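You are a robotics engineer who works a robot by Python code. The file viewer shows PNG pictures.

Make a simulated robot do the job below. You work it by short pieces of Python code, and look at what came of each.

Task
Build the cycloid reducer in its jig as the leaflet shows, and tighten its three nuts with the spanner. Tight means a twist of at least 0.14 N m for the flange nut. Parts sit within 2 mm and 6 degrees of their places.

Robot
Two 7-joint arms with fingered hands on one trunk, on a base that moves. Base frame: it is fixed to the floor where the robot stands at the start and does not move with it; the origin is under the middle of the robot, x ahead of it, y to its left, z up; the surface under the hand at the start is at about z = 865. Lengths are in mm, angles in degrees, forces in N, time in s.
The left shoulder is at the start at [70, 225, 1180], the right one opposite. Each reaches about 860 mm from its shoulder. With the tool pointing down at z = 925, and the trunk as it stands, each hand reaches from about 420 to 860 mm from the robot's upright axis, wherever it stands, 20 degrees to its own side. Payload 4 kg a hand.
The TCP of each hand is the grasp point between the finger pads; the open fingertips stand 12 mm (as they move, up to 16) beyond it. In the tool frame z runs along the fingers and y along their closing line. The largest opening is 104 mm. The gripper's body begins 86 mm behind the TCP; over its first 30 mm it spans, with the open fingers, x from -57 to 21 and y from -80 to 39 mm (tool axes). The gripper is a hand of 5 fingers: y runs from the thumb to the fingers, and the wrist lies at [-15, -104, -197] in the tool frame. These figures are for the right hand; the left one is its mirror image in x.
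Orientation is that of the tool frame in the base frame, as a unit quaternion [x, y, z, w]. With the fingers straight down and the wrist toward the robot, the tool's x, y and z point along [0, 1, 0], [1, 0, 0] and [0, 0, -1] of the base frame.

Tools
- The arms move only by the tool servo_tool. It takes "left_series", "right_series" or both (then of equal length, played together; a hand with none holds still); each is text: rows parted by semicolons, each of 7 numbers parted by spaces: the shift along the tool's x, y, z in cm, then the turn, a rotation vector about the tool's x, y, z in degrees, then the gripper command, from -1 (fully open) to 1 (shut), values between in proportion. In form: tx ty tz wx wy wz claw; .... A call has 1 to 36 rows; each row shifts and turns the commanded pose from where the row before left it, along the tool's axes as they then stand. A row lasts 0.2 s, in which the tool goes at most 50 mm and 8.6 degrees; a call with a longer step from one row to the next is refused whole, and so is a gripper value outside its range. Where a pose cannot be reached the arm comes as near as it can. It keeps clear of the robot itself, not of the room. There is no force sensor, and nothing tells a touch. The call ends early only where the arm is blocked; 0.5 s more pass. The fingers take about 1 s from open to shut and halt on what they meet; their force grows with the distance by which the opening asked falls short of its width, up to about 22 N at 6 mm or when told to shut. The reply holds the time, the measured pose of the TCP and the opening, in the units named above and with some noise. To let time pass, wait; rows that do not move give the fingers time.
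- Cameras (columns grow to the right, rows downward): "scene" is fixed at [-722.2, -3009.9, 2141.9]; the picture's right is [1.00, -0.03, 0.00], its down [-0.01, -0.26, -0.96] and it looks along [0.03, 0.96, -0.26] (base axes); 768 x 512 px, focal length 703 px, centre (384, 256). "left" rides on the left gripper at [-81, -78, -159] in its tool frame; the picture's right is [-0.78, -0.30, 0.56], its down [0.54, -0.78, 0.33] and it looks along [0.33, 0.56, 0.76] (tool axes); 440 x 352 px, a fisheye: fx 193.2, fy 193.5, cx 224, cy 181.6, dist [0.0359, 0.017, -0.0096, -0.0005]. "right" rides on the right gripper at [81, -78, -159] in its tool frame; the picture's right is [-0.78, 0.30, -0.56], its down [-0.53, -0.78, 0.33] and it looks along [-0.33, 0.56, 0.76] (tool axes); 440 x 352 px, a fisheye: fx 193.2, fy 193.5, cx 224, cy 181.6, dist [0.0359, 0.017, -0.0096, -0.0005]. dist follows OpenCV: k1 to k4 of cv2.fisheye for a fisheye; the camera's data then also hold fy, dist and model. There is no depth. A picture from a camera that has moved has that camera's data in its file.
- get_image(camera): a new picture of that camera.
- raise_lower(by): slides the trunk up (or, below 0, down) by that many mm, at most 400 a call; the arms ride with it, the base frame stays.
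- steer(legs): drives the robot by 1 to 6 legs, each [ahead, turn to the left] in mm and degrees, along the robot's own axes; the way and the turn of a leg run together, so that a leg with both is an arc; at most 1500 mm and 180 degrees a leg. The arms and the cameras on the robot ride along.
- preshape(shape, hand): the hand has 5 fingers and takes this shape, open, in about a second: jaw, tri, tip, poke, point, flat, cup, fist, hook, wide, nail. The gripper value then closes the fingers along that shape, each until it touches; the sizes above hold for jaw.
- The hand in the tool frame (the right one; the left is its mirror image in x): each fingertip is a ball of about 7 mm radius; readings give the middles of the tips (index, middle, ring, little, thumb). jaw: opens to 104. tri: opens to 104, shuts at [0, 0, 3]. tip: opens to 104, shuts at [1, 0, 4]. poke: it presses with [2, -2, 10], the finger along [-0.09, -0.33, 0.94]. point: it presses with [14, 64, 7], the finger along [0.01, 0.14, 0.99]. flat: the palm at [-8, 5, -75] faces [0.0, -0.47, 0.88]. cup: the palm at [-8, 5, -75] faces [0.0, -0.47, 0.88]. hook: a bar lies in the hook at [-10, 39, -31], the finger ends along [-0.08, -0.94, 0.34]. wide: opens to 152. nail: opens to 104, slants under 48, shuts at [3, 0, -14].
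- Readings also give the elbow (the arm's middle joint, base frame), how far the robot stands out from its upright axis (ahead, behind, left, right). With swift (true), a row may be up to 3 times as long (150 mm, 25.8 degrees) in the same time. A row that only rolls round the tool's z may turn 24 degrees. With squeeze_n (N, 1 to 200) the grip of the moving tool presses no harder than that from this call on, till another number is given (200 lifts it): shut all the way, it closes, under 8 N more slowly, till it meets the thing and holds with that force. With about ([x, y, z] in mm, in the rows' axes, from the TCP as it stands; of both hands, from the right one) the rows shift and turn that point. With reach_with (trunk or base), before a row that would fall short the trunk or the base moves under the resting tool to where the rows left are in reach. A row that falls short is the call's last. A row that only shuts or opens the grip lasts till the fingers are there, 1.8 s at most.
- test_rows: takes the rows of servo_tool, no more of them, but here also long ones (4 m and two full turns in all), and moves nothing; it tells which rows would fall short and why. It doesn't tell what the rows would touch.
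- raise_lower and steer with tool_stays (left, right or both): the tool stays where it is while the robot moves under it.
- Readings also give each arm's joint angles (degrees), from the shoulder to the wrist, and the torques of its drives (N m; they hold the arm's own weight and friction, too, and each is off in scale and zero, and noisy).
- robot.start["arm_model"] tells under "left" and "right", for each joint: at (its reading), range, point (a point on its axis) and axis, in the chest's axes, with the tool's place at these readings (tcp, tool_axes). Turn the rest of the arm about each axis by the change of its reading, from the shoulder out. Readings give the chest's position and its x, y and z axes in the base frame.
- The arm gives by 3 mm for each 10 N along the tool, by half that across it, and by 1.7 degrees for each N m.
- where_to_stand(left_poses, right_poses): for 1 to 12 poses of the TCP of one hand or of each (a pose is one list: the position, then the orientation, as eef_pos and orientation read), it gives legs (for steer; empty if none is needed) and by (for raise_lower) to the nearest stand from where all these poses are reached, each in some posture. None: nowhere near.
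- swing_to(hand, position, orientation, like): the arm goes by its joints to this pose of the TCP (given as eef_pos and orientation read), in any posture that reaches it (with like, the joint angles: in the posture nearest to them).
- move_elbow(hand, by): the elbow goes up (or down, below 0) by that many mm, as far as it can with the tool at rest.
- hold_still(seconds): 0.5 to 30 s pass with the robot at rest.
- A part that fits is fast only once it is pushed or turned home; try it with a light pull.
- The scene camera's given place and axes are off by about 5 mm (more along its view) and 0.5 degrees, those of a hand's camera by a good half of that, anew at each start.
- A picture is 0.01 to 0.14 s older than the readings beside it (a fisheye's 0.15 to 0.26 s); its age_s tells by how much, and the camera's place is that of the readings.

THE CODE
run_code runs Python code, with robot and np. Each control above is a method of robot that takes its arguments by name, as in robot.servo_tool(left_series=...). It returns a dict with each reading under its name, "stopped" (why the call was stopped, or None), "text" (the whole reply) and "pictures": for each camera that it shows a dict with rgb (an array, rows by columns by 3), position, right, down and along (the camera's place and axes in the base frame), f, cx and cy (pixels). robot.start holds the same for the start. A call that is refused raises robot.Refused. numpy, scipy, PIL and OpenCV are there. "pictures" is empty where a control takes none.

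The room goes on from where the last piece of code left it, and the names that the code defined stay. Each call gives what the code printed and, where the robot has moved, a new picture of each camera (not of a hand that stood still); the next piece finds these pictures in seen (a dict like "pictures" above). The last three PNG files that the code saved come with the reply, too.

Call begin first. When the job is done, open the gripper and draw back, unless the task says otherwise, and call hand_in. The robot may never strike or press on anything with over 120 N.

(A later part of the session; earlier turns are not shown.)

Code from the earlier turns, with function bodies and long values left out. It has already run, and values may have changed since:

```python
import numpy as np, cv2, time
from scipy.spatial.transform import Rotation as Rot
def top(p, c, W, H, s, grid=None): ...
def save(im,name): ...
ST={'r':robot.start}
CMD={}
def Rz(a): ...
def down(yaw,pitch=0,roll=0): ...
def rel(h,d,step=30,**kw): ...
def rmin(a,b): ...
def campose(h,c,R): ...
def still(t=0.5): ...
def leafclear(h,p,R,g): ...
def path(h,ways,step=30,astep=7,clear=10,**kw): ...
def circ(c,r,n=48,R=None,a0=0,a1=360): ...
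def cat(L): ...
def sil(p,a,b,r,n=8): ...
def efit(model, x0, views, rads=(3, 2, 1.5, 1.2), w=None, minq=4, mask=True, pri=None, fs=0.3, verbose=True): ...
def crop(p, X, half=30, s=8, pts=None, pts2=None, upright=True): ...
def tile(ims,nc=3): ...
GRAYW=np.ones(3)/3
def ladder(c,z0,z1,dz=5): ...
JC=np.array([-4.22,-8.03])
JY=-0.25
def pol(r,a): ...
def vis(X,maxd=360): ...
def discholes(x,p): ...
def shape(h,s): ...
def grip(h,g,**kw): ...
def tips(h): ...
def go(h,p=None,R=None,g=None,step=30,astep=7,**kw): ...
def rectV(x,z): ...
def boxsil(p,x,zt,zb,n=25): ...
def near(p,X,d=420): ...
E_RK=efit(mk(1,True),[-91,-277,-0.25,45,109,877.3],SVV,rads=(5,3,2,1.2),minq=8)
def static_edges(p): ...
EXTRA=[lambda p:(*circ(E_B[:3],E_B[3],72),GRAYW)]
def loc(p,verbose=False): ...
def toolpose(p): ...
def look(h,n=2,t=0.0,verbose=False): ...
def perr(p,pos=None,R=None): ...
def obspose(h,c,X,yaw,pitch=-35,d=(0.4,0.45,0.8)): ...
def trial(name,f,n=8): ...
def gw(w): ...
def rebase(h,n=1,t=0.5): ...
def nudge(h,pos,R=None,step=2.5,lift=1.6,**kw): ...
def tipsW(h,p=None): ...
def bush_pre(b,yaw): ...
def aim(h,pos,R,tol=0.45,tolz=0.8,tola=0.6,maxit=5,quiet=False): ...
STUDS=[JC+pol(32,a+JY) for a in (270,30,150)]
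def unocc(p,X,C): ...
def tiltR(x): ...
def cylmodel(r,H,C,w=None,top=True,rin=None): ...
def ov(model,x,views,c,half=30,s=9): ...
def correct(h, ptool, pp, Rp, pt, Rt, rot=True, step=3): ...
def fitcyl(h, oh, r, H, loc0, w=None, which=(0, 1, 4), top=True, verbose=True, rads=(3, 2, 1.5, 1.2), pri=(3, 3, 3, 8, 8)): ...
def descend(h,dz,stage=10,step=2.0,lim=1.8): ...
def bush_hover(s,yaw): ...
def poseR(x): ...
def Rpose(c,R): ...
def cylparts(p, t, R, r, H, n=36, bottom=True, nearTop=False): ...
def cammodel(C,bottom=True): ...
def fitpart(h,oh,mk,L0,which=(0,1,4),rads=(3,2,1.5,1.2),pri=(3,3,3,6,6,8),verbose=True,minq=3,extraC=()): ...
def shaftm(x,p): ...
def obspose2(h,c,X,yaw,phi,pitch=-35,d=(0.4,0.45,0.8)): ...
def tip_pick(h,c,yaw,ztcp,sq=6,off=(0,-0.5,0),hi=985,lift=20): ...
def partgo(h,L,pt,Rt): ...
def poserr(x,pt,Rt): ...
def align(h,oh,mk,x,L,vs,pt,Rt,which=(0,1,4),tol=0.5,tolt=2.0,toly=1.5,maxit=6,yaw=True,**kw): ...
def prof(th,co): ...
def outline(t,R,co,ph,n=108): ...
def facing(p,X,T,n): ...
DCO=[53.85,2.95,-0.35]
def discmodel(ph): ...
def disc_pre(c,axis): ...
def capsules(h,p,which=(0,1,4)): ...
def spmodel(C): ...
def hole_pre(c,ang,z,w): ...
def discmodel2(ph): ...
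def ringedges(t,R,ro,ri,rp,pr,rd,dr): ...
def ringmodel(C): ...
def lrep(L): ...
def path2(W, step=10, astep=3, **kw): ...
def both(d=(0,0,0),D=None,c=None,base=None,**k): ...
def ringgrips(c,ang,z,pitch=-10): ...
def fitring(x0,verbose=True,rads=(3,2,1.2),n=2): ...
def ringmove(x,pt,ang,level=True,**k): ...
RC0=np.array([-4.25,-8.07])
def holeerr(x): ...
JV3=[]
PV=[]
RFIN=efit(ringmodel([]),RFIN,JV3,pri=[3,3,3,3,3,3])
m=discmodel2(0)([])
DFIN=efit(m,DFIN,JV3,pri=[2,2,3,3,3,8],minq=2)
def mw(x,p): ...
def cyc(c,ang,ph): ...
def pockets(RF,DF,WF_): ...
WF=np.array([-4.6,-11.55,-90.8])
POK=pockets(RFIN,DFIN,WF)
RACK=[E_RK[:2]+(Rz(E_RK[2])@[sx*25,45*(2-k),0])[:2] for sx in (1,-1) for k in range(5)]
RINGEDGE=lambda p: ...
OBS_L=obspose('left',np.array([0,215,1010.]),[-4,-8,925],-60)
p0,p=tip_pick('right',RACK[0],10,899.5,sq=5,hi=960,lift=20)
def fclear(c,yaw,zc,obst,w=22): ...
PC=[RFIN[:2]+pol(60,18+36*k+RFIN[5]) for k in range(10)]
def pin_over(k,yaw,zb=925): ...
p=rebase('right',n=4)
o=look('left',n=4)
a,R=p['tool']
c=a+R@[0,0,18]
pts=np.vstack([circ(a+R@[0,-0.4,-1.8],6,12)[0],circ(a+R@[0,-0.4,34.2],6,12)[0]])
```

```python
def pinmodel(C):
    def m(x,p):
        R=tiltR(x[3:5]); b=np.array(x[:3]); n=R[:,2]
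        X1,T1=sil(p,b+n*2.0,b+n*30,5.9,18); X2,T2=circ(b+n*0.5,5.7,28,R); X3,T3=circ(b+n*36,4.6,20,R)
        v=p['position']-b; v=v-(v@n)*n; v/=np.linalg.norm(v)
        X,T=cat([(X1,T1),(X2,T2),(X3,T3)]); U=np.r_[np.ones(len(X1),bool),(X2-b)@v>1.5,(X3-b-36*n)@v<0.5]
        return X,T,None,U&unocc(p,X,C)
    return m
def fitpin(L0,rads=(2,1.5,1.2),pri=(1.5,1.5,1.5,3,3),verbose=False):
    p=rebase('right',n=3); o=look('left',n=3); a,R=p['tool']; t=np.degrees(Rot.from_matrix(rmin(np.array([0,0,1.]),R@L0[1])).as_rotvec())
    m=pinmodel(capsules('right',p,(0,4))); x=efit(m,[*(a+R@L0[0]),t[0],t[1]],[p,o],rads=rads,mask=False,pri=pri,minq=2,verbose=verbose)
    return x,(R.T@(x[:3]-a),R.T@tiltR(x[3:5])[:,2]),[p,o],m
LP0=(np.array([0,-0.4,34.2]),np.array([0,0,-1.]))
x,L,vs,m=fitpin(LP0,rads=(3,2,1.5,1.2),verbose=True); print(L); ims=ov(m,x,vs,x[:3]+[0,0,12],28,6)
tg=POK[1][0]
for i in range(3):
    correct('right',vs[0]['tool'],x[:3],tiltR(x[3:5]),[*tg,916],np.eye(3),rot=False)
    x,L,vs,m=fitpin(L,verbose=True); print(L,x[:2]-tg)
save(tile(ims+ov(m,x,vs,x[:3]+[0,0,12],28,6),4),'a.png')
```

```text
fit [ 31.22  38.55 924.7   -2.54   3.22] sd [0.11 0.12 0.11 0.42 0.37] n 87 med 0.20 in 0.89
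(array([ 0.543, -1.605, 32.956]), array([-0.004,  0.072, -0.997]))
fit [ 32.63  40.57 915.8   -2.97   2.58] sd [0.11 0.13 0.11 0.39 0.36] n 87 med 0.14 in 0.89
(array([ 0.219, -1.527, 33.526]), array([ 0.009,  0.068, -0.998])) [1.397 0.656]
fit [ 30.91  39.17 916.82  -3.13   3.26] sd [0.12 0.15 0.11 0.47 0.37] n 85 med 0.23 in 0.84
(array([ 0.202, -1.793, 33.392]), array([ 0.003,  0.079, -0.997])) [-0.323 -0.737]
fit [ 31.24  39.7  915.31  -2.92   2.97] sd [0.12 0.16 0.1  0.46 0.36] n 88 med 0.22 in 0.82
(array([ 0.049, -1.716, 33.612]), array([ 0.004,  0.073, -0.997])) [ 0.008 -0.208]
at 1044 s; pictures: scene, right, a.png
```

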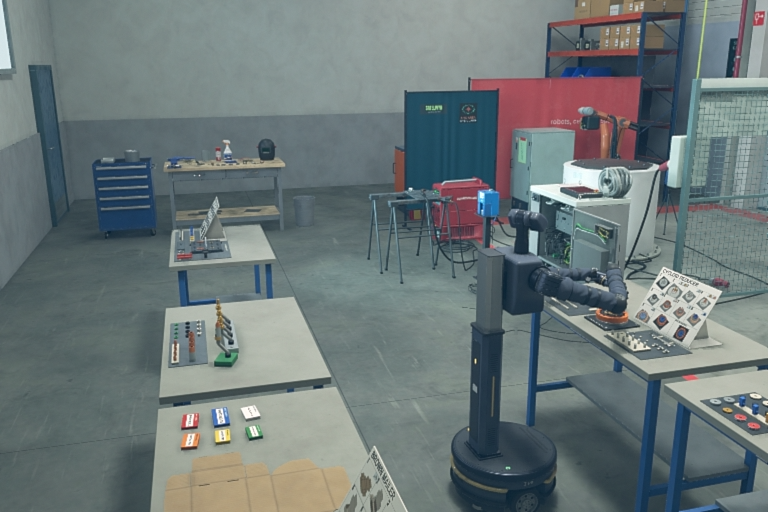

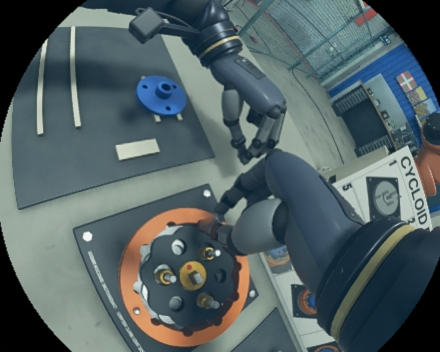

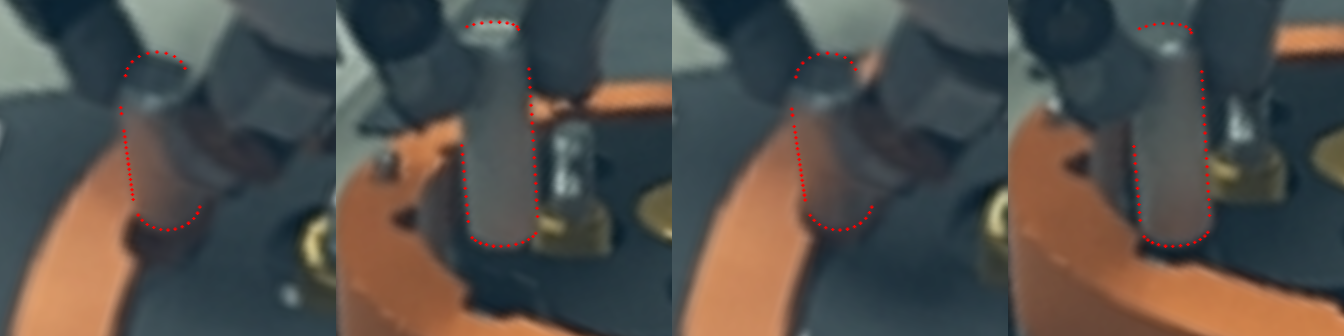

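```python
def pin_align(x,L,vs,tg,tol=0.4,maxit=7,z=915.5):
    Ls=[L]
    for i in range(maxit):
        Lm=(np.mean([l[0] for l in Ls[-3:]],0),np.mean([l[1] for l in Ls[-3:]],0)); a,R=vs[0]['tool']; ax=R@Lm[1]; tl=np.degrees(np.arccos(ax[2]/np.linalg.norm(ax))); b=(a+R@Lm[0]+x[:3])/2
        if np.linalg.norm(b[:2]-tg)<tol and tl<1.6 and abs(b[2]-z)<1.3: print('  aligned',i,np.round(b[:2]-tg,2),'tilt %.1f'%tl,np.round(Lm[0],1)); x=x.copy(); x[:3]=b; return x,Lm,vs,True
        correct('right',vs[0]['tool'],b,rmin(np.array([0,0,1.]),ax),[*tg,z],np.eye(3),rot=tl>1.3)
        x,L,vs,m=fitpin(Lm); Ls.append(L)
    print('  not aligned',x[:2]-tg); return x,L,vs,np.linalg.norm(x[:2]-tg)<0.8
def pin_feed(x,L,tg,zs=(910,904,897,892)):
    # hand is steered so that the pinch stays over the pocket's axis
    for zt in zs:
        a,R=CMD['right']; b=a+R@L[0]; top_=b+R@L[1]*(30 if zt<909 else 0); d=np.r_[tg-(b[:2]+top_[:2])/2,zt-b[2]]
        go('right',a+d,step=1.5); c0=CMD['right'][0].copy(); p=rebase('right',n=2); a,R=p['tool']; lag=a[2]-c0[2]
        C=capsules('right',p,(0,4)); o=look('left',n=2); m0=pinmodel(C)
        def m(x,q):
            X,T,_,U=m0(x,q); return X,T,None,U&(X[:,2]>913.5)
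        t=np.degrees(Rot.from_matrix(rmin(np.array([0,0,1.]),R@L[1])).as_rotvec()); x=efit(m,[*(a+R@L[0]),t[0],t[1]],[p,o],rads=(2,1.2),mask=False,pri=(1,1,2,2,2),minq=2,verbose=False)
        print('  feed',zt,np.round(x[:3]-np.r_[tg,zt],1),np.round(x[3:],1),'hand',np.round(a-c0,1),ST['r']['right_opening'])
        if lag>1.7 or x[2]-zt>2.5: return False,x,[p,o],m
    return True,x,[p,o],m
x,L,vs,ok=pin_align(x,L,vs,tg); assert ok
ok,x,vs,m=pin_feed(x,L,tg); print(ok)
save(tile(ov(m,x,vs,np.r_[tg,920],28,9),2),'a.png')
```

```text
aligned 6 [0.01 0.21] tilt 0.6 [ 0.4 -0.9 33.6]
  feed 910 [-0.8  0.2  0.1] [1.  0.2] hand [-0.5 -0.1  0.6] 6.2
  feed 904 [ 0.7  0.2 -0.4] [0.3 0.6] hand [ 1.1 -0.1 -0.4] 6.2
  feed 897 [-0.1  1.3  0.5] [-0.7 -0.1] hand [-0.1  1.6  0.4] 6.2
  feed 892 [-0.3 -1.2 -0.3] [-0.9  0.5] hand [-0.1 -0.7 -0.1] 6.2
True
at 1058 s; pictures: scene, right, a.png
```

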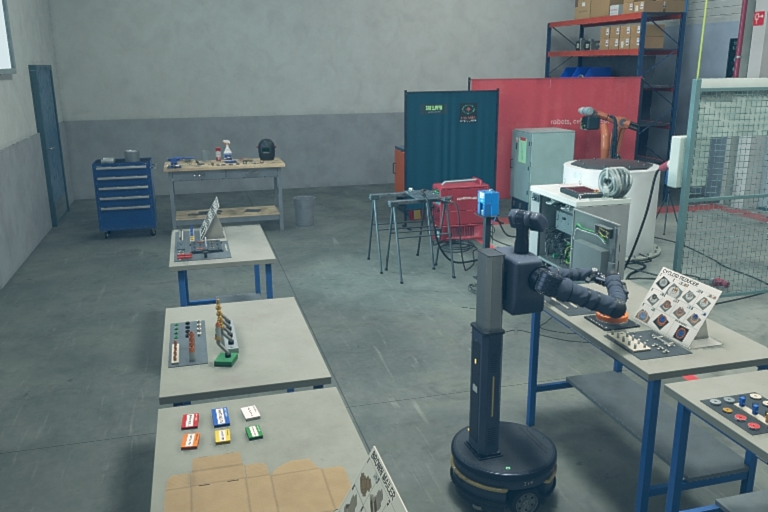

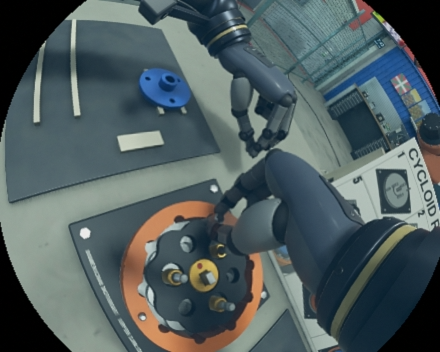

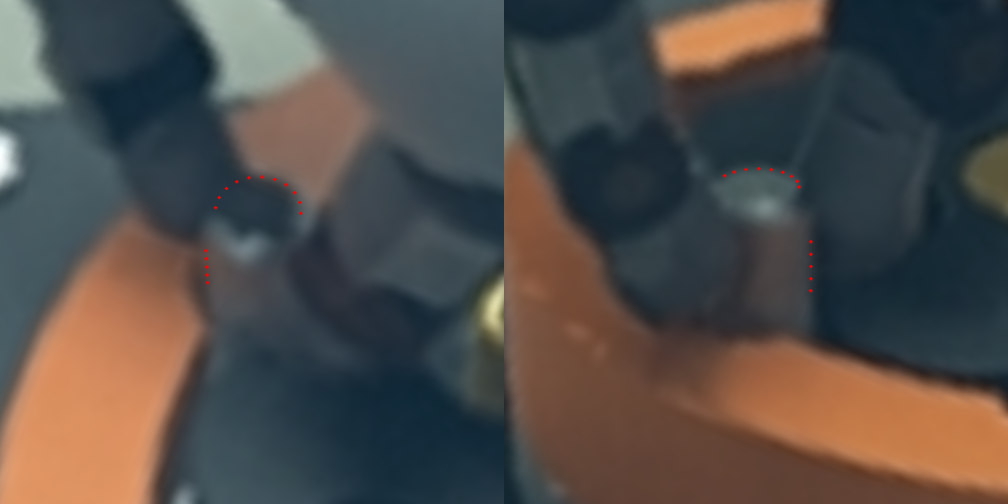

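```python
DONE=[1]
def pin_release(k):
    grip('right',gw(19)); still(); rel('right',[0,0,14],step=4); rel('right',[0,0,25],step=12)
    p=look('right',t=0.5,n=3); o=look('left',n=3)
    def m(x,q):
        X1,T1=sil(q,[x[0],x[1],914.5],[x[0],x[1],x[2]-4],5.9,5); X3,T3=circ(x[:3],4.6,24); return np.vstack([X1,X3]),np.vstack([T1,T3]),None,np.r_[np.ones(10,bool),~facing(q,X3,T3,[0,0,1.])]&unocc(q,np.vstack([X1,X3]),capsules('right',p,(0,4)))
    x=efit(m,[*PC[k],922.5],[p,o],rads=(3,2,1.2),mask=False,pri=(1,1,4),minq=2,verbose=False); print('pin',k,'top',np.round(x-np.r_[PC[k],0],1))
    return [crop(q,np.r_[PC[k],918],22,6,circ(np.r_[PC[k],922.5],4.6,12)[0]) for q in (p,o)]
def bestyaw(k):
    ob=[(s_,4,932.5) for s_ in STUDS]+[(RC0+pol(70.2,a_),3,918.5) for a_ in (JY,JY+180)]+[(PC[j],6,922.5) for j in DONE]
    cl={y:fclear(PC[k],y,922,ob,20) for y in range(-20,101,5)}; y=max(cl,key=lambda y:min(cl[y],6)-abs(y-42)*0.02); print('yaw',y,'clear %.1f'%cl[y]); return y
def pin_pick(j,yaw=20):
    h='right'; R=down(yaw,-3.4); t=np.r_[RACK[j],895.7]-R@[0,-0.5,3.6]
    path(h,[([*CMD[h][0][:2],max(965,CMD[h][0][2])],None,gw(22)),([t[0],t[1],965],R),(t+[0,0,22],R)]); rebase(h)
    go(h,t,R,step=3.5); p=aim(h,t,R,tol=0.6,tolz=0.9,maxit=4,quiet=True); e=perr(p,t,R)[0]
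    grip(h,1,squeeze_n=5); still(); op=ST['r']['right_opening']; print('pick',j,np.round(e,1),op,tips(h)[[0,4]].tolist()); assert 4<op<12
    rel(h,[0,0,20],step=4)
def pin_do(j,k):
    yaw=bestyaw(k); pin_pick(j); R=down(yaw,-3.4); tg=POK[k][0]; L=(np.array([0,-0.9,33.6]),R.T@[0,0,1.]); t=np.r_[tg,921]-R@L[0]
    path('right',[([*CMD['right'][0][:2],978],None),([t[0],t[1],978],R),(t,R,None,8)],step=25,astep=6)
    x,L,vs,m=fitpin(L,rads=(3,2,1.5,1.2),verbose=True); ims=ov(m,x,vs,x[:3]+[0,0,14],22,6); assert np.mean(abs(efit.r)<0.5)>0.6
    x,L,vs,ok=pin_align(x,L,vs,tg)
    if ok: ok,x,vs,m=pin_feed(x,L,tg)
    if not ok:
        globals().update(x=x,L=L,vs=vs,tg=tg); save(tile(ims+[crop(q,np.r_[tg,920],22,6) for q in vs],4),'fail.png'); raise RuntimeError('pin %d stuck'%k)
    DONE.append(k); return ims+pin_release(k)
ims=pin_release(1); ims+=pin_do(1,2); save(tile(ims,6),'a.png')
```

```text
pin 1 top [ -0.4  -2.8 921.4]
yaw 40 clear 15.0
pick 1 [-0.5  0.1  0.8] 10.0 [[1.2, 12.2, 3.6], [-0.2, -10.8, 2.9]]
fit [ -2.5   50.32 919.51   0.24   1.72] sd [0.1  0.12 0.1  0.38 0.37] n 85 med 0.18 in 0.85
  aligned 5 [ 0.23 -0.25] tilt 0.2 [-0.3 -1.2 34.2]
  feed 910 [ 0.6 -0.2 -0.2] [0.7 1.8] hand [ 1.  -0.1  0.4] 9.7
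  feed 904 [-0.8  0.9 -1.4] [ 0.3 -0.8] hand [-1.7  1.3 -1. ] 9.7
  feed 897 [-0.8 -1.3 -0.6] [0. 1.] hand [-0.5 -1.1 -0.2] 9.7
  feed 892 [ 0.7 -1.7  1.4] [-1.   0.3] hand [ 0.7 -0.9  1.8] 9.7
Traceback (most recent call last):
  File "code99", line 28, in <module>
    ims=pin_release(1); ims+=pin_do(1,2); save(tile(ims,6),'a.png')
                             ~~~~~~^^^^^
  File "code99", line 26, in pin_do
    globals().update(x=x,L=L,vs=vs,tg=tg); save(tile(ims+[crop(q,np.r_[tg,920],22,6) for q in vs],4),'fail.png'); raise RuntimeError('pin %d stuck'%k)
                                                                                                                  ^^^^^^^^^^^^^^^^^^^^^^^^^^^^^^^^^^^^
RuntimeError: pin 2 stuck
at 1093 s; pictures: scene, right, fail.png
```

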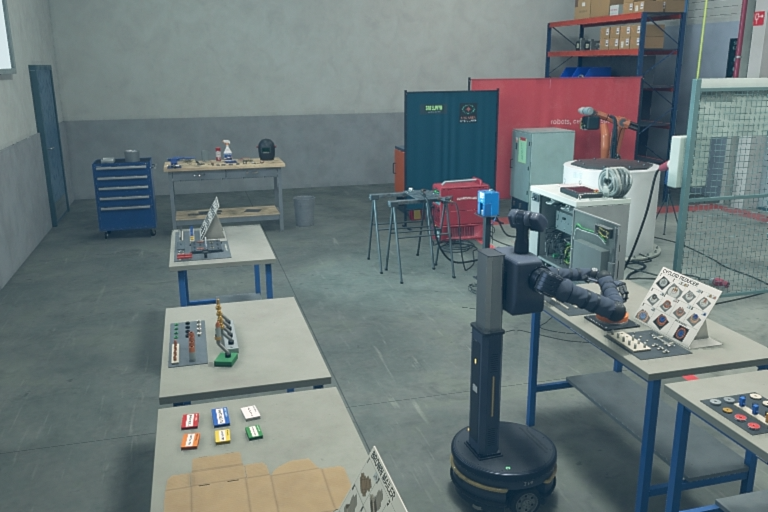

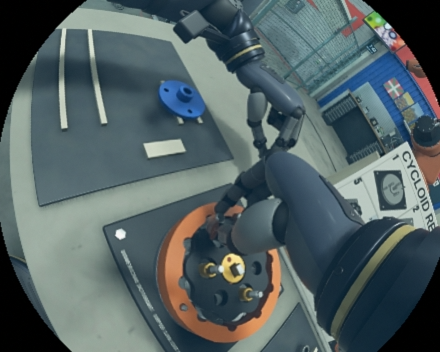

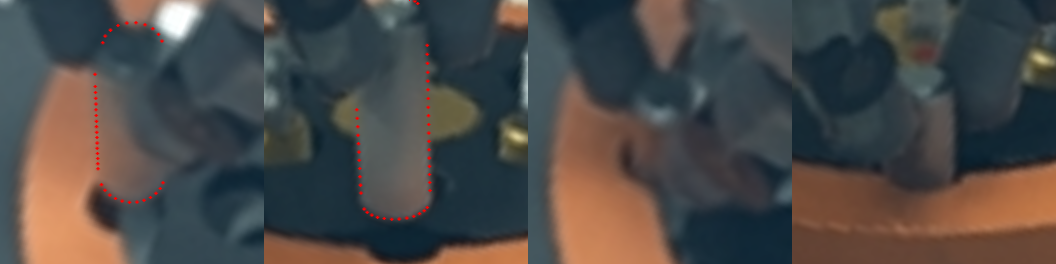

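```python
DONE.append(2); ims=pin_release(2)
def overhead(c=(-5,5,1150),y=20):
    p,R=campose('right',c,down(y)); path('right',[([*CMD['right'][0][:2],990],None),(p,R)]); return look('right',t=0.5,n=3)
p=overhead(); o=look('left',n=3)
save(tile([top(p,[*JC,922.5],150,150,4,10),crop(o,[*JC,915],75,4,np.vstack([circ(np.r_[PC[k],922.5],4.6,10)[0] for k in DONE]))],2),'a.png')
```

```text
pin 2 top [ -0.6   0.1 922.3]
at 1100 s; pictures: scene, right, a.png
```

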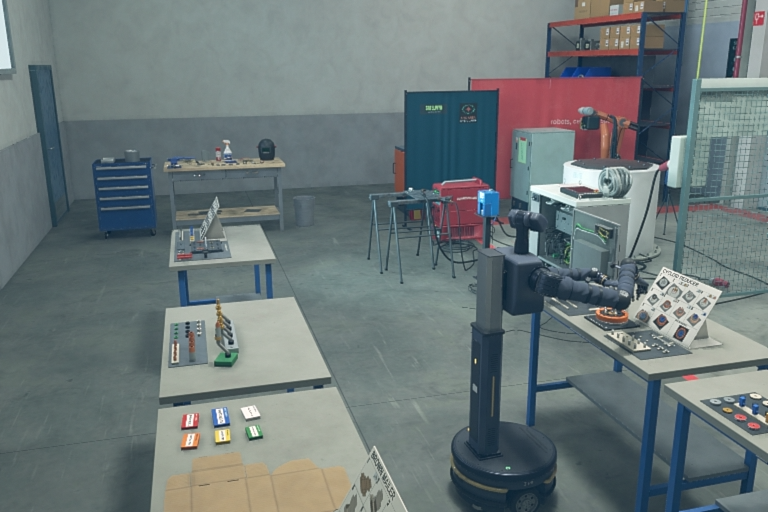

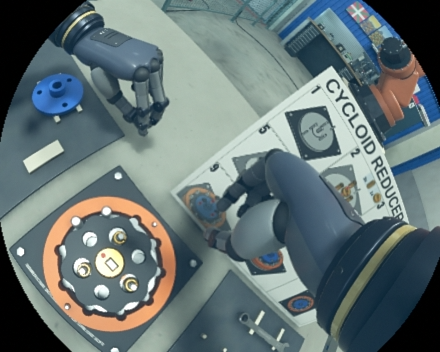

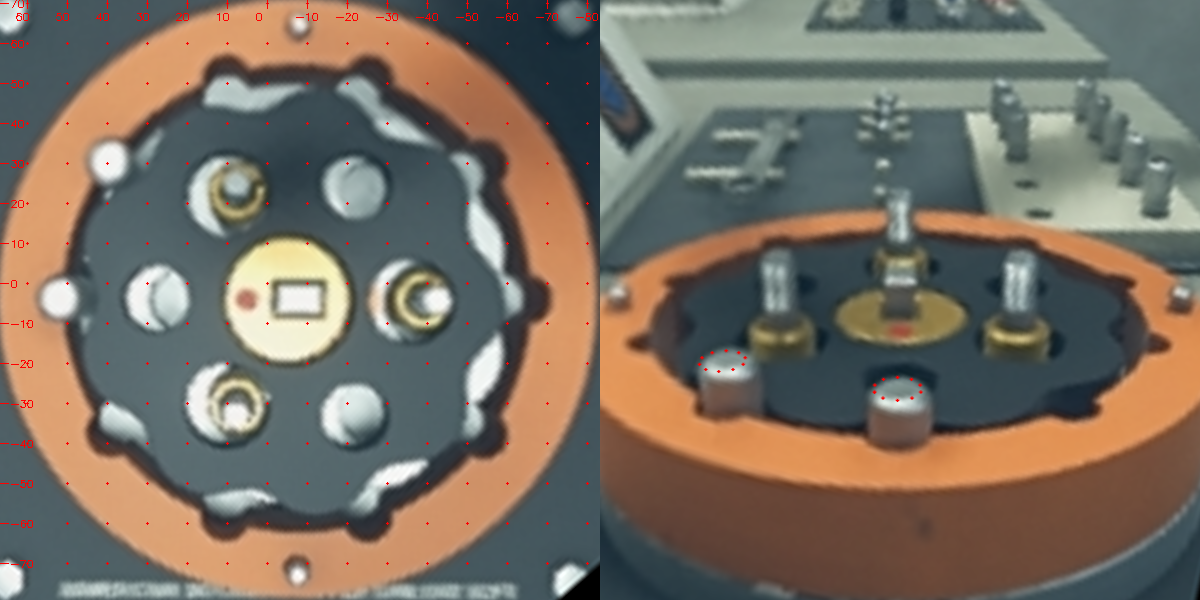

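```python
def pin_feed(x,L,tg,zs=(910,904,896,891.5)):
    for zt in zs:
        a,R=CMD['right']; b=a+R@L[0]; top_=b+R@L[1]*(30 if zt<909 else 0); d=np.r_[(tg-(b[:2]+top_[:2])/2)*0.6,zt-b[2]]
        go('right',a+d,step=1.5); c0=CMD['right'][0].copy(); p=rebase('right',n=2); a,R=p['tool']; lag=a[2]-c0[2]
        C=capsules('right',p,(0,4)); o=look('left',n=2); m0=pinmodel(C)
        def m(x,q):
            X,T,_,U=m0(x,q); return X,T,None,U&(X[:,2]>913.5)
        t=np.degrees(Rot.from_matrix(rmin(np.array([0,0,1.]),R@L[1])).as_rotvec()); x=efit(m,[*(a+R@L[0]),t[0],t[1]],[p,o],rads=(2,1.2),mask=False,pri=(1,1,2,2,2),minq=2,verbose=False)
        print('  feed',zt,np.round(x[:3]-np.r_[tg,zt],1),np.round(x[3:],1),'hand',np.round(a-c0,1),ST['r']['right_opening'])
        if (lag>1.9 or x[2]-zt>2.5) and x[2]>895: return False,x,[p,o],m
    return True,x,[p,o],m
ims=[]
for j,k in ((2,0),(3,9),(4,8)):
    ims+=pin_do(j,k); save(tile(ims,4),'a.png')
```

```text
yaw 45 clear 6.5
pick 2 [ 0.5 -0.2  0.4] 7.8 [[1.5, 10.4, 3.6], [0.0, -11.5, 3.6]]
fit [ 52.81  10.75 919.3   -0.06  -0.24] sd [0.14 0.14 0.14 0.39 0.42] n 87 med 0.19 in 0.82
  aligned 2 [-0.32 -0.12] tilt 0.3 [ 0.2 -1.3 34. ]
  feed 910 [-0.7  0.4 -0.7] [-0.1  0.8] hand [-0.2  0.6 -0.6] 8.6
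  feed 904 [ 0.7  0.  -1.8] [-0.3  0.3] hand [ 0.9 -0.2 -1.7] 8.6
  feed 896 [0.9 0.5 0.2] [ 0.5 -0.5] hand [0.  0.8 0.1] 8.4
  feed 891.5 [0.  0.5 0.5] [-0.3 -0.2] hand [-0.6  0.4  0.6] 8.4
pin 0 top [  0.2   0.6 919.7]
yaw 10 clear 6.0
pick 3 [ 0.3 -0.2 -0.2] 8.8 [[1.5, 11.3, 3.9], [0.6, -12.2, 3.5]]
fit [ 51.83 -26.98 920.74   0.72  -1.56] sd [0.15 0.16 0.18 0.44 0.47] n 84 med 0.21 in 0.71
  not aligned [-0.603 -0.425]
  feed 910 [0.2 0.7 0.4] [0.4 1.2] hand [ 0.4 -0.  -0.6] 10.8
  feed 904 [-0.6  1.2  0.9] [1.9 1.1] hand [-0.3 -0.4  0. ] 10.9
  feed 896 [-1.1  1.3  1.7] [1.1 1. ] hand [-0.6 -0.1  0.1] 12.3
  feed 891.5 [-0.7 -0.4  1.1] [-2.2  2.6] hand [ 0.5 -0.3 -0.4] 12.3
pin 9 top [ -0.4   1.  923. ]
yaw 30 clear 5.9
pick 4 [ 0.1  0.3 -0.4] 10.6 [[1.3, 10.6, 3.1], [0.0, -13.1, 2.0]]
fit [ 31.93 -58.16 921.68   2.03   0.28] sd [0.17 0.16 0.18 0.43 0.52] n 87 med 0.33 in 0.71
  not aligned [-0.397  0.687]
  feed 910 [ 0.3  0.3 -2.6] [0.7 1.1] hand [ 0.7  0.5 -0.3] 9.3
  feed 904 [-0.2  0.5 -0.8] [0.3 1.2] hand [-0.5  0.  -0.4] 8.5
  feed 896 [0.6 0.2 1.4] [-0.1 -2.2] hand [ 0.6 -0.3  0.6] 6.3
  feed 891.5 [ 0.1  0.1 -1.3] [1.3 0. ] hand [-0.7 -0.5 -0.3] 6.2
pin 8 top [  0.3  -0.2 922.2]
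at 1208 s; pictures: scene, right, a.png
```

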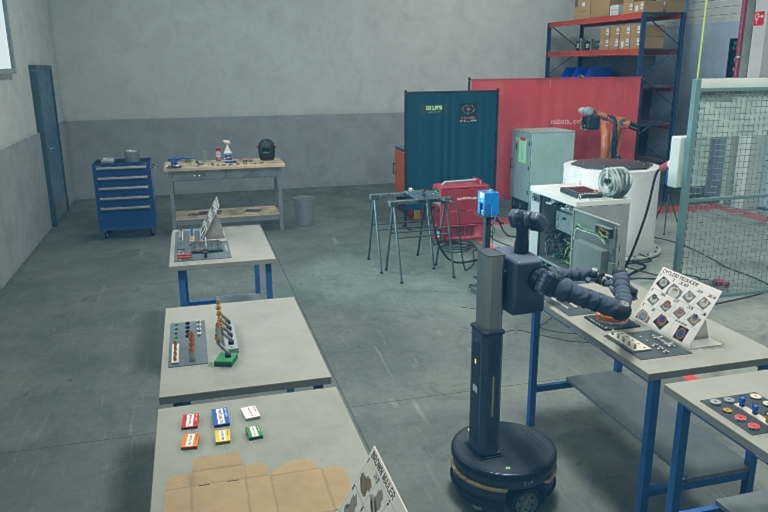

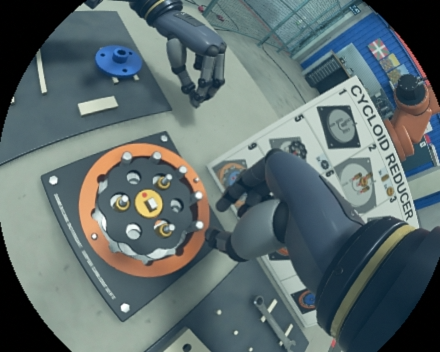

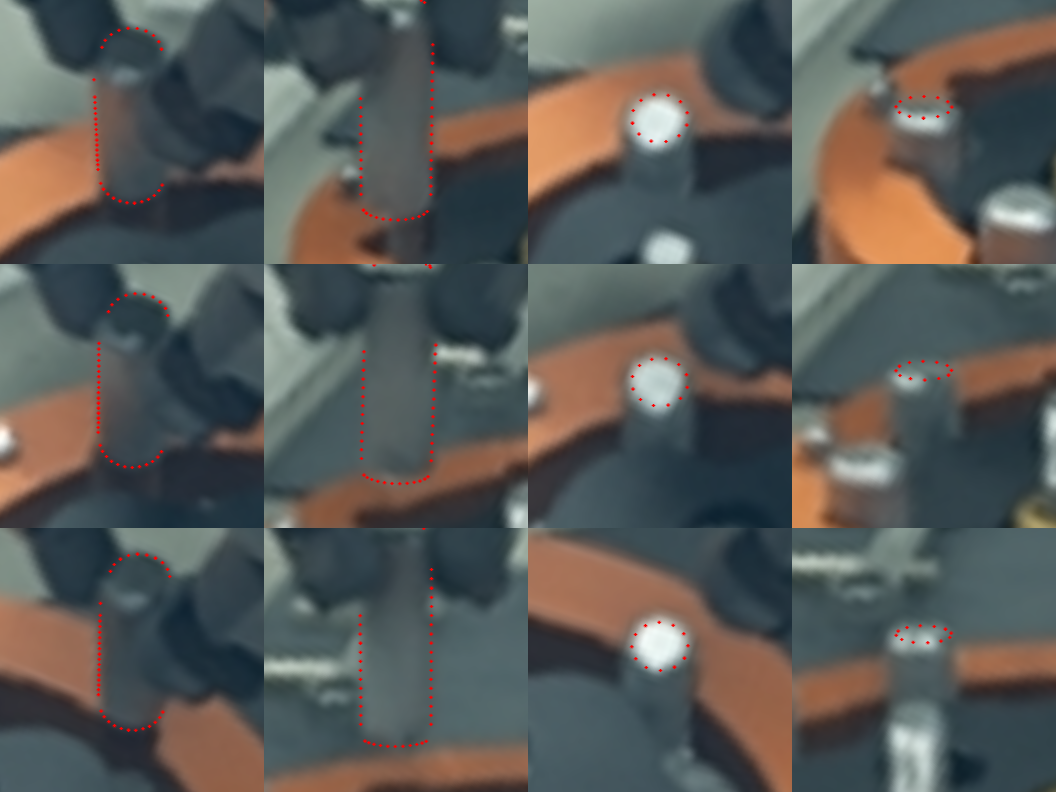

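```python
def remeasure():
    global RFIN,DFIN,WF,POK,JV3
    JV3=[overhead(c,y) for c,y in (((-5,-10,1150),20),((-60,-40,1145),50),((-50,30,1145),20))]
    RFIN=efit(ringmodel([]),RFIN,JV3,pri=[3,3,3,.1,.1,3],rads=(1.5,1.2)); DFIN=efit(discmodel2(0)([]),np.r_[DFIN[:2],912.6,0,0,DFIN[5]],JV3,pri=[2,2,.1,.05,.05,3],minq=2,rads=(1.5,1.2)); WF=efit(mw,WF,JV3,minq=3,rads=(1.5,1.2))
    POK=pockets(RFIN,DFIN,WF)
remeasure()
ims=[]
for j,k in ((5,3),(6,7)):
    ims+=pin_do(j,k); save(tile(ims,4),'a.png')
```

```text
fit [ -3.89  -8.03 912.72   0.17  -0.1   -0.31] sd [0.04 0.04 0.07 0.08 0.08 0.06] n 548 med 0.13 in 0.92
fit [ -4.72  -5.84 912.35   0.01   0.02  29.88] sd [0.03 0.03 0.07 0.05 0.05 0.07] n 629 med 0.29 in 0.68
fit [ -4.74 -11.67 -90.69] sd [0.07 0.06 0.2 ] n 145 med 0.17 in 0.87
0 18 [53.3 10.2] best off [-0.65 -0.2 ] room 0.67 at centre: dark 1.28 white 1.72
1 54 [31.6 40.3] best off [-0.5  -0.65] room 0.70 at centre: dark 1.61 white 1.52
2 90 [-3.6 52. ] best off [ 0.   -0.45] room 0.61 at centre: dark 1.05 white 1.21
3 126 [-38.9  40.7] best off [-0.25  0.1 ] room 0.23 at centre: dark -0.03 white 0.70
4 162 [-60.9  10.8] best off [-0.5  -0.15] room -0.03 at centre: dark -0.55 white 0.19
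5 198 [-61.1 -26.3] best off [-0.5  -0.35] room -0.11 at centre: dark -0.71 white -0.37
6 234 [-39.4 -56.4] best off [-0.6  -0.25] room -0.15 at centre: dark -0.61 white -0.80
7 270 [ -4.2 -68. ] best off [-0.05 -0.45] room 0.04 at centre: dark -0.25 white -0.41
8 306 [ 31.1 -56.8] best off [ 0.05 -0.15] room 0.34 at centre: dark 0.18 white 0.91
9 342 [ 53.1 -26.9] best off [-0.15  0.05] room 0.53 at centre: dark 0.73 white 1.61
yaw 45 clear 7.0
pick 5 [-0.5 -0.   0.2] 5.4 [[0.9, 9.8, 5.1], [-0.4, -12.5, 3.2]]
fit [-39.92  42.32 922.09  -2.4    1.62] sd [0.11 0.13 0.11 0.47 0.43] n 70 med 0.18 in 0.86
  aligned 2 [-0.06 -0.08] tilt 0.4 [ 0.  -1.3 33.5]
  feed 910 [ 0.5  0.1 -1.8] [1.3 1.1] hand [ 1.2 -0.9 -0.8] 5.0
  feed 904 [ 0.6 -0.2 -0.5] [-0.1  0. ] hand [0.7 0.5 0.3] 5.0
  feed 896 [-0.4  0.6 -0.9] [1.5 0.7] hand [-1.2  0.5 -0.2] 5.0
  feed 891.5 [0.1 0.1 0.2] [ 0.4 -0.1] hand [-0.  -0.3  0.4] 5.4
pin 3 top [ -0.6   0.4 922.5]
yaw 45 clear 7.0
pick 6 [-0.4 -0.4  0.2] 4.7 [[0.7, 8.9, 4.7], [0.0, -12.4, 3.1]]
fit [ -2.91 -66.2  919.02   3.56  -0.56] sd [0.19 0.17 0.14 0.45 0.49] n 82 med 0.27 in 0.60
Traceback (most recent call last):
  File "code102", line 10, in <module>
    ims+=pin_do(j,k); save(tile(ims,4),'a.png')
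         ~~~~~~^^^^^
  File "code99", line 22, in pin_do
    x,L,vs,m=fitpin(L,rads=(3,2,1.5,1.2),verbose=True); ims=ov(m,x,vs,x[:3]+[0,0,14],22,6); assert np.mean(abs(efit.r)<0.5)>0.6
                                                                                                   ^^^^^^^^^^^^^^^^^^^^^^^^^^^^
AssertionError
at 1260 s; pictures: scene, right, a.png
```

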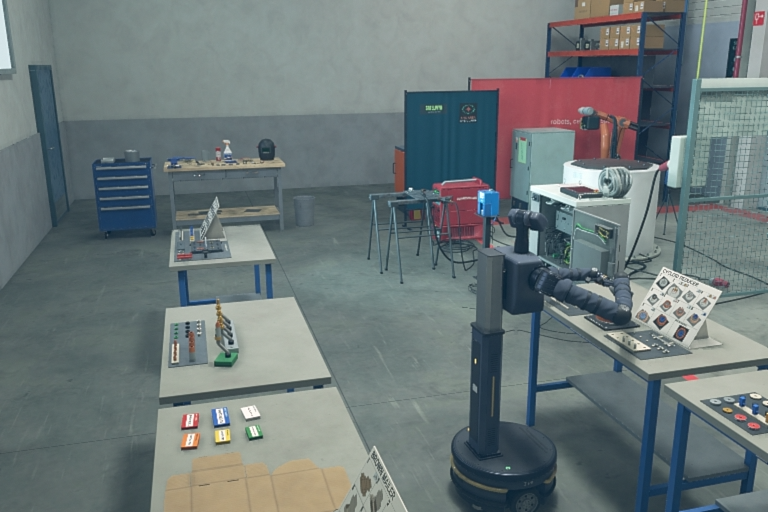

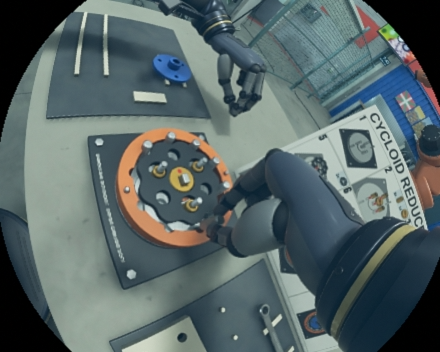

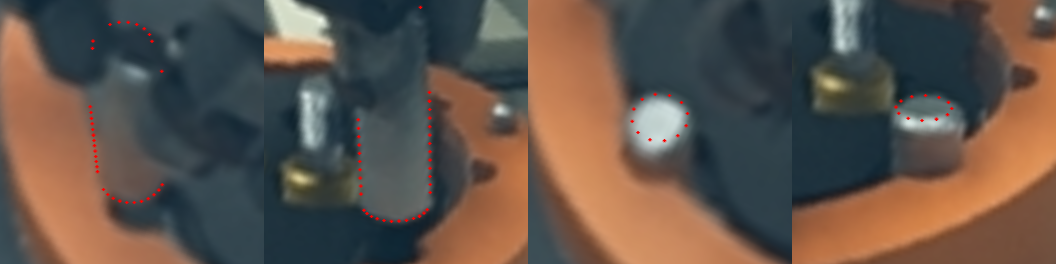

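```python
OBS_L2=obspose('left',np.array([-35,165,1075.]),[-15,-30,920],-60); print(OBS_L2[0],leafclear('left',*OBS_L2,1))
rebase('left'); go('left',*OBS_L2,step=15); still()
k=7; tg=POK[k][0]; L=(np.array([0,-0.9,33.6]),CMD['right'][1].T@[0,0,1.])
x,L,vs,m=fitpin(L,rads=(3,2,1.5,1.2),verbose=True); print(L,vs[1]['locinfo']); save(tile(ov(m,x,vs,x[:3]+[0,0,14],25,9),2),'a.png')
```

```text
[113.397  99.728 967.094] 99.67719241885355
fit [ -3.75 -66.91 919.08   0.38   0.57] sd [0.15 0.17 0.17 0.47 0.43] n 84 med 0.26 in 0.65
(array([ 0.555, -2.212, 33.674]), array([-0.013,  0.063, -0.998])) pts 58 edges 264 med 0.11 in 0.96 d [-0.51 -1.21  1.56 -0.08 -0.1  -0.01] sd [0.15 0.11 0.18]
at 1263 s; pictures: scene, left, a.png
```

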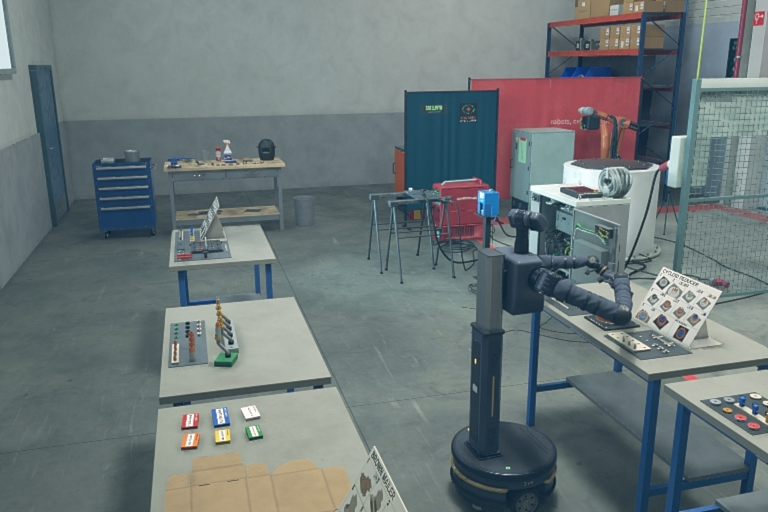

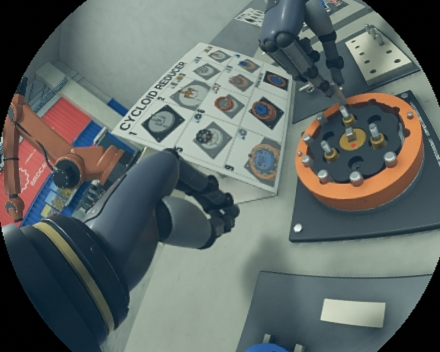

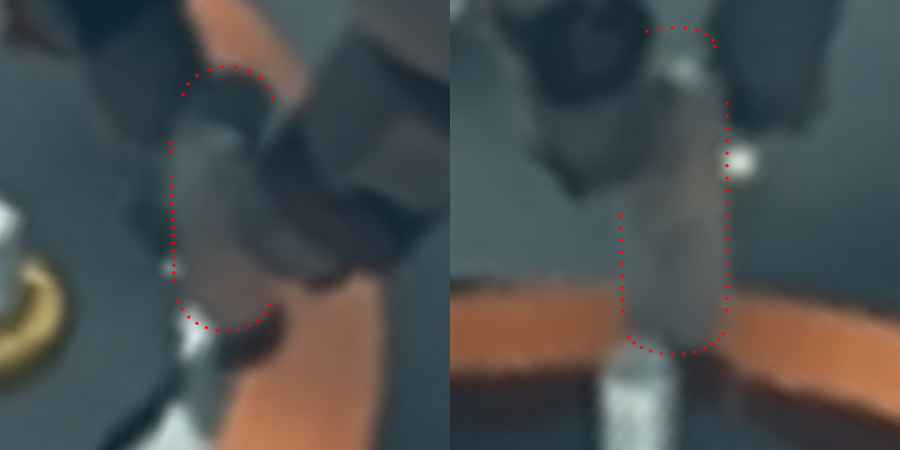

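```python
x,L,vs,ok=pin_align(x,L,vs,tg,z=916.0)
if ok: ok,x,vs,m=pin_feed(x,L,tg)
print(ok)
if ok: DONE.append(k); ims=pin_release(k)
else: ims=[crop(q,np.r_[tg,920],22,9) for q in vs]
save(tile(ims,4),'a.png')
```

```text
aligned 1 [-0.18  0.1 ] tilt 0.2 [ 0.2 -2.3 33.8]
  feed 910 [-0.3 -0.  -0.6] [1.7 0.2] hand [-0.5 -0.5 -0. ] 3.1
  feed 904 [-0.3 -0.3  0.7] [ 0.9 -0. ] hand [-0.4 -0.3  0.8] 3.1
  feed 896 [-0.7 -0.7  0.6] [ 0.5 -0.2] hand [-0.8 -0.   0.6] 3.9
  feed 891.5 [-0.8 -0.6  0.1] [0.4 0.8] hand [-0.   0.   0.3] 4.0
True
pin 7 top [ -0.3  -0.5 922.2]
at 1275 s; pictures: scene, right, a.png
```

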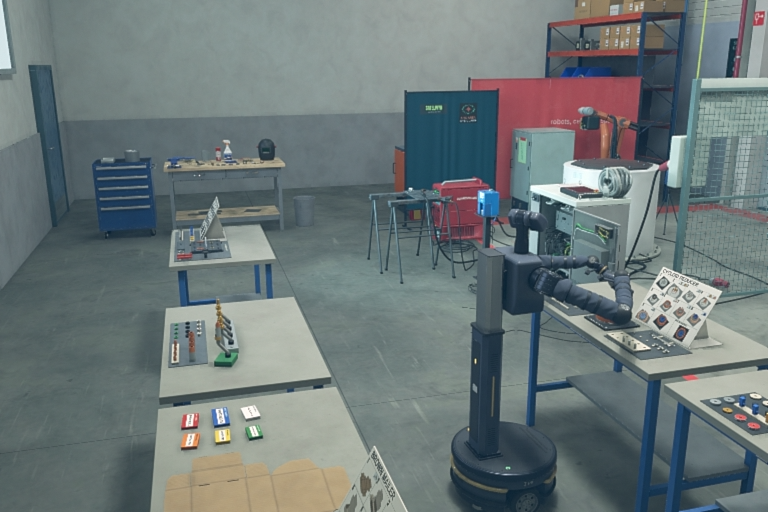

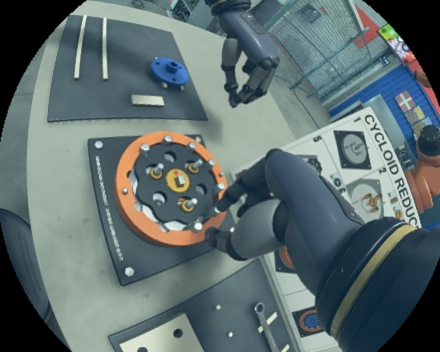

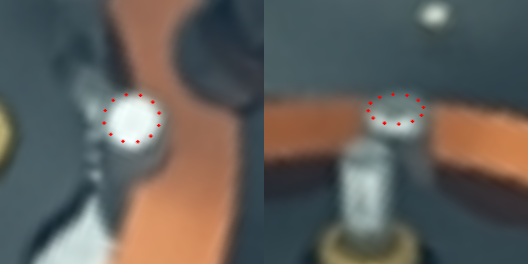

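```python
def bestyaw(k):
    ob=[(s_,4,932.5) for s_ in STUDS]+[(RC0+pol(70.2,a_),3,918.5) for a_ in (JY,JY+180)]+[(PC[j],6,922.5) for j in DONE]
    cl={y:fclear(PC[k],y,922,ob,20) for y in range(-20,61,5)}; y=max(cl,key=lambda y:min(cl[y],6)-abs(y-35)*0.02); print('yaw',y,'clear %.1f'%cl[y]); return y
OBS_L3=obspose('left',np.array([-55,200,1030.]),[-45,-20,925],-60); print(OBS_L3[0])
rebase('left'); go('left',*OBS_L3,step=15); still()
ims=[]
for j,k in ((7,4),(8,6),(9,5)):
    ims+=pin_do(j,k); save(tile(ims,4),'a.png')
```

```text
[ 89.405 106.006 939.234]
yaw 20 clear 1.2
pick 7 [ 0.3  0.4 -0.6] 3.5 [[1.7, 10.3, 4.6], [-0.3, -12.1, 3.6]]
Traceback (most recent call last):
  File "code105", line 9, in <module>
    ims+=pin_do(j,k); save(tile(ims,4),'a.png')
         ~~~~~~^^^^^
  File "code99", line 20, in pin_do
    yaw=bestyaw(k); pin_pick(j); R=down(yaw,-3.4); tg=POK[k][0]; L=(np.array([0,-0.9,33.6]),R.T@[0,0,1.]); t=np.r_[tg,921]-R@L[0]
                    ~~~~~~~~^^^
  File "code99", line 17, in pin_pick
    grip(h,1,squeeze_n=5); still(); op=ST['r']['right_opening']; print('pick',j,np.round(e,1),op,tips(h)[[0,4]].tolist()); assert 4<op<12
                                                                                                                                  ^^^^^^^
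AssertionError
at 1286 s; pictures: scene, right, left
```

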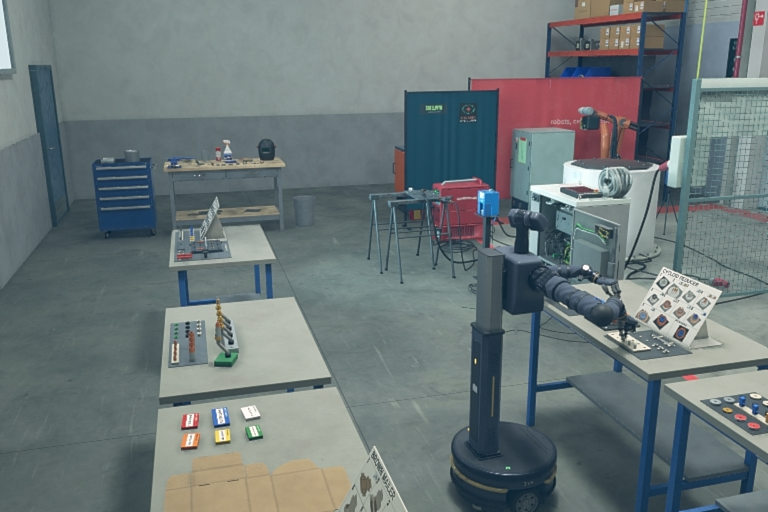

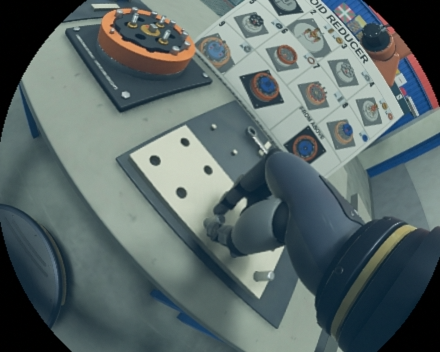

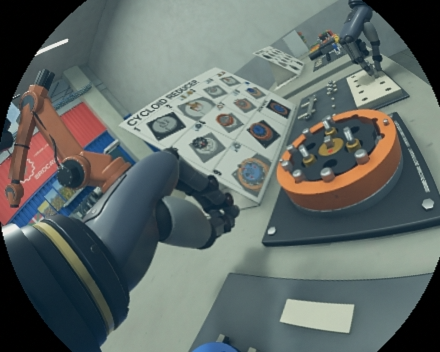

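```python
def pin_pick(j,yaw=20):
    h='right'; R=down(yaw,-3.4); t=np.r_[RACK[j],895.7]-R@[0,-0.5,3.6]
    path(h,[([*CMD[h][0][:2],max(965,CMD[h][0][2])],None,gw(22)),([t[0],t[1],965],R),(t+[0,0,22],R)]); rebase(h)
    go(h,t,R,step=3.5); p=aim(h,t,R,tol=0.6,tolz=0.9,maxit=4,quiet=True); e=perr(p,t,R)[0]
    grip(h,1,squeeze_n=5); still(); T=tips(h); print('pick',j,np.round(e,1),ST['r']['right_opening'],T[[0,4]].tolist()); assert 19<T[0,1]-T[4,1]<27
    rel(h,[0,0,20],step=4)
def pin_put(k,yaw):
    R=down(yaw,-3.4); tg=POK[k][0]; L=(np.array([0,-1.3,33.6]),R.T@[0,0,1.]); t=np.r_[tg,921]-R@L[0]
    path('right',[([*CMD['right'][0][:2],978],None),([t[0],t[1],978],R),(t,R,None,8)],step=25,astep=6)
    x,L,vs,m=fitpin(L,rads=(3,2,1.5,1.2),verbose=True); ims=ov(m,x,vs,x[:3]+[0,0,14],22,6); ok=np.mean(abs(efit.r)<0.5)>0.6
    if ok: x,L,vs,ok=pin_align(x,L,vs,tg,z=915.8)
    if ok: ok,x,vs,m=pin_feed(x,L,tg)
    if not ok:
        globals().update(x=x,L=L,vs=vs,tg=tg); save(tile(ims+[crop(q,np.r_[tg,920],22,6) for q in vs],4),'fail.png'); raise RuntimeError('pin %d stuck'%k)
    DONE.append(k); return ims+pin_release(k)
rel('right',[0,0,20],step=4); ims=pin_put(4,20); save(tile(ims,4),'a.png')
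for j,k in ((8,6),(9,5)):
    pin_pick(j); ims+=pin_put(k,bestyaw(k)); save(tile(ims,4),'a.png')
```

```text
fit [-60.55  10.23 922.44  -0.5    0.35] sd [0.11 0.13 0.13 0.36 0.42] n 87 med 0.19 in 0.86
  aligned 1 [ 0.33 -0.08] tilt 0.8 [-0.8 -1.9 32.6]
  feed 910 [-0.7 -0.3 -1.2] [0. 0.] hand [-1.3 -0.4 -0.6] 3.5
  feed 904 [ 0.5  0.4 -1.1] [-0.8 -0.4] hand [ 0.4  1.2 -0.3] 2.6
  feed 896 [ 0.  -0.1 -0.1] [-0.7 -0.1] hand [-0.1 -0.3  0.2] 2.5
  feed 891.5 [ 0.4 -1.2  0.7] [-0.5 -0.4] hand [-0.2 -1.   1.4] 2.2
pin 4 top [ -1.   -0.9 922.2]
pick 8 [-0.4  0.1  0.4] 4.5 [[0.6, 10.4, 3.9], [-0.2, -10.6, 3.2]]
yaw 50 clear 7.5
fit [-39.28 -57.98 920.03  -1.73   1.69] sd [0.16 0.16 0.12 0.42 0.47] n 83 med 0.19 in 0.80
  not aligned [0.276 0.411]
  feed 910 [ 0.1  1.  -0.3] [ 2.8 -2.2] hand [-0.4  0.8 -0.2] 3.6
  feed 904 [ 0.6 -0.1 -0. ] [ 3.1 -1.6] hand [ 0.8 -1.5 -0.2] 3.6
  feed 896 [0.1 1.6 1. ] [ 4.6 -0.4] hand [-0.5  0.7  0.9] 3.6
  feed 891.5 [0.6 0.8 0.5] [ 2.3 -1.3] hand [ 0.2 -0.   0.4] 3.6
pin 6 top [  0.2  -0.2 919.7]
pick 9 [-0.   0.  -0.1] 7.8 [[0.5, 10.2, 4.0], [-0.6, -11.3, 3.3]]
yaw 35 clear 9.2
fit [-60.63 -26.62 920.52   0.16   1.11] sd [0.13 0.13 0.14 0.4  0.43] n 82 med 0.18 in 0.79
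  aligned 5 [ 0.19 -0.27] tilt 0.6 [-0.2 -1.1 33.6]
  feed 910 [-0.4 -0.1 -0.4] [-1.3 -1.1] hand [-1.3  0.6 -0.1] 7.5
  feed 904 [-0.  -0.4  0.7] [0.5 0.7] hand [ 0.5 -0.8  0.9] 7.5
  feed 896 [-0.4 -0.6 -0.7] [1.  0.8] hand [-0.2 -1.1 -1. ] 7.5
  feed 891.5 [-0.1  0.5  0.1] [-0.3  0.8] hand [ 0.1  1.1 -0. ] 7.5
pin 5 top [ -0.5  -0.7 918.7]
at 1373 s; pictures: scene, right, a.png
```

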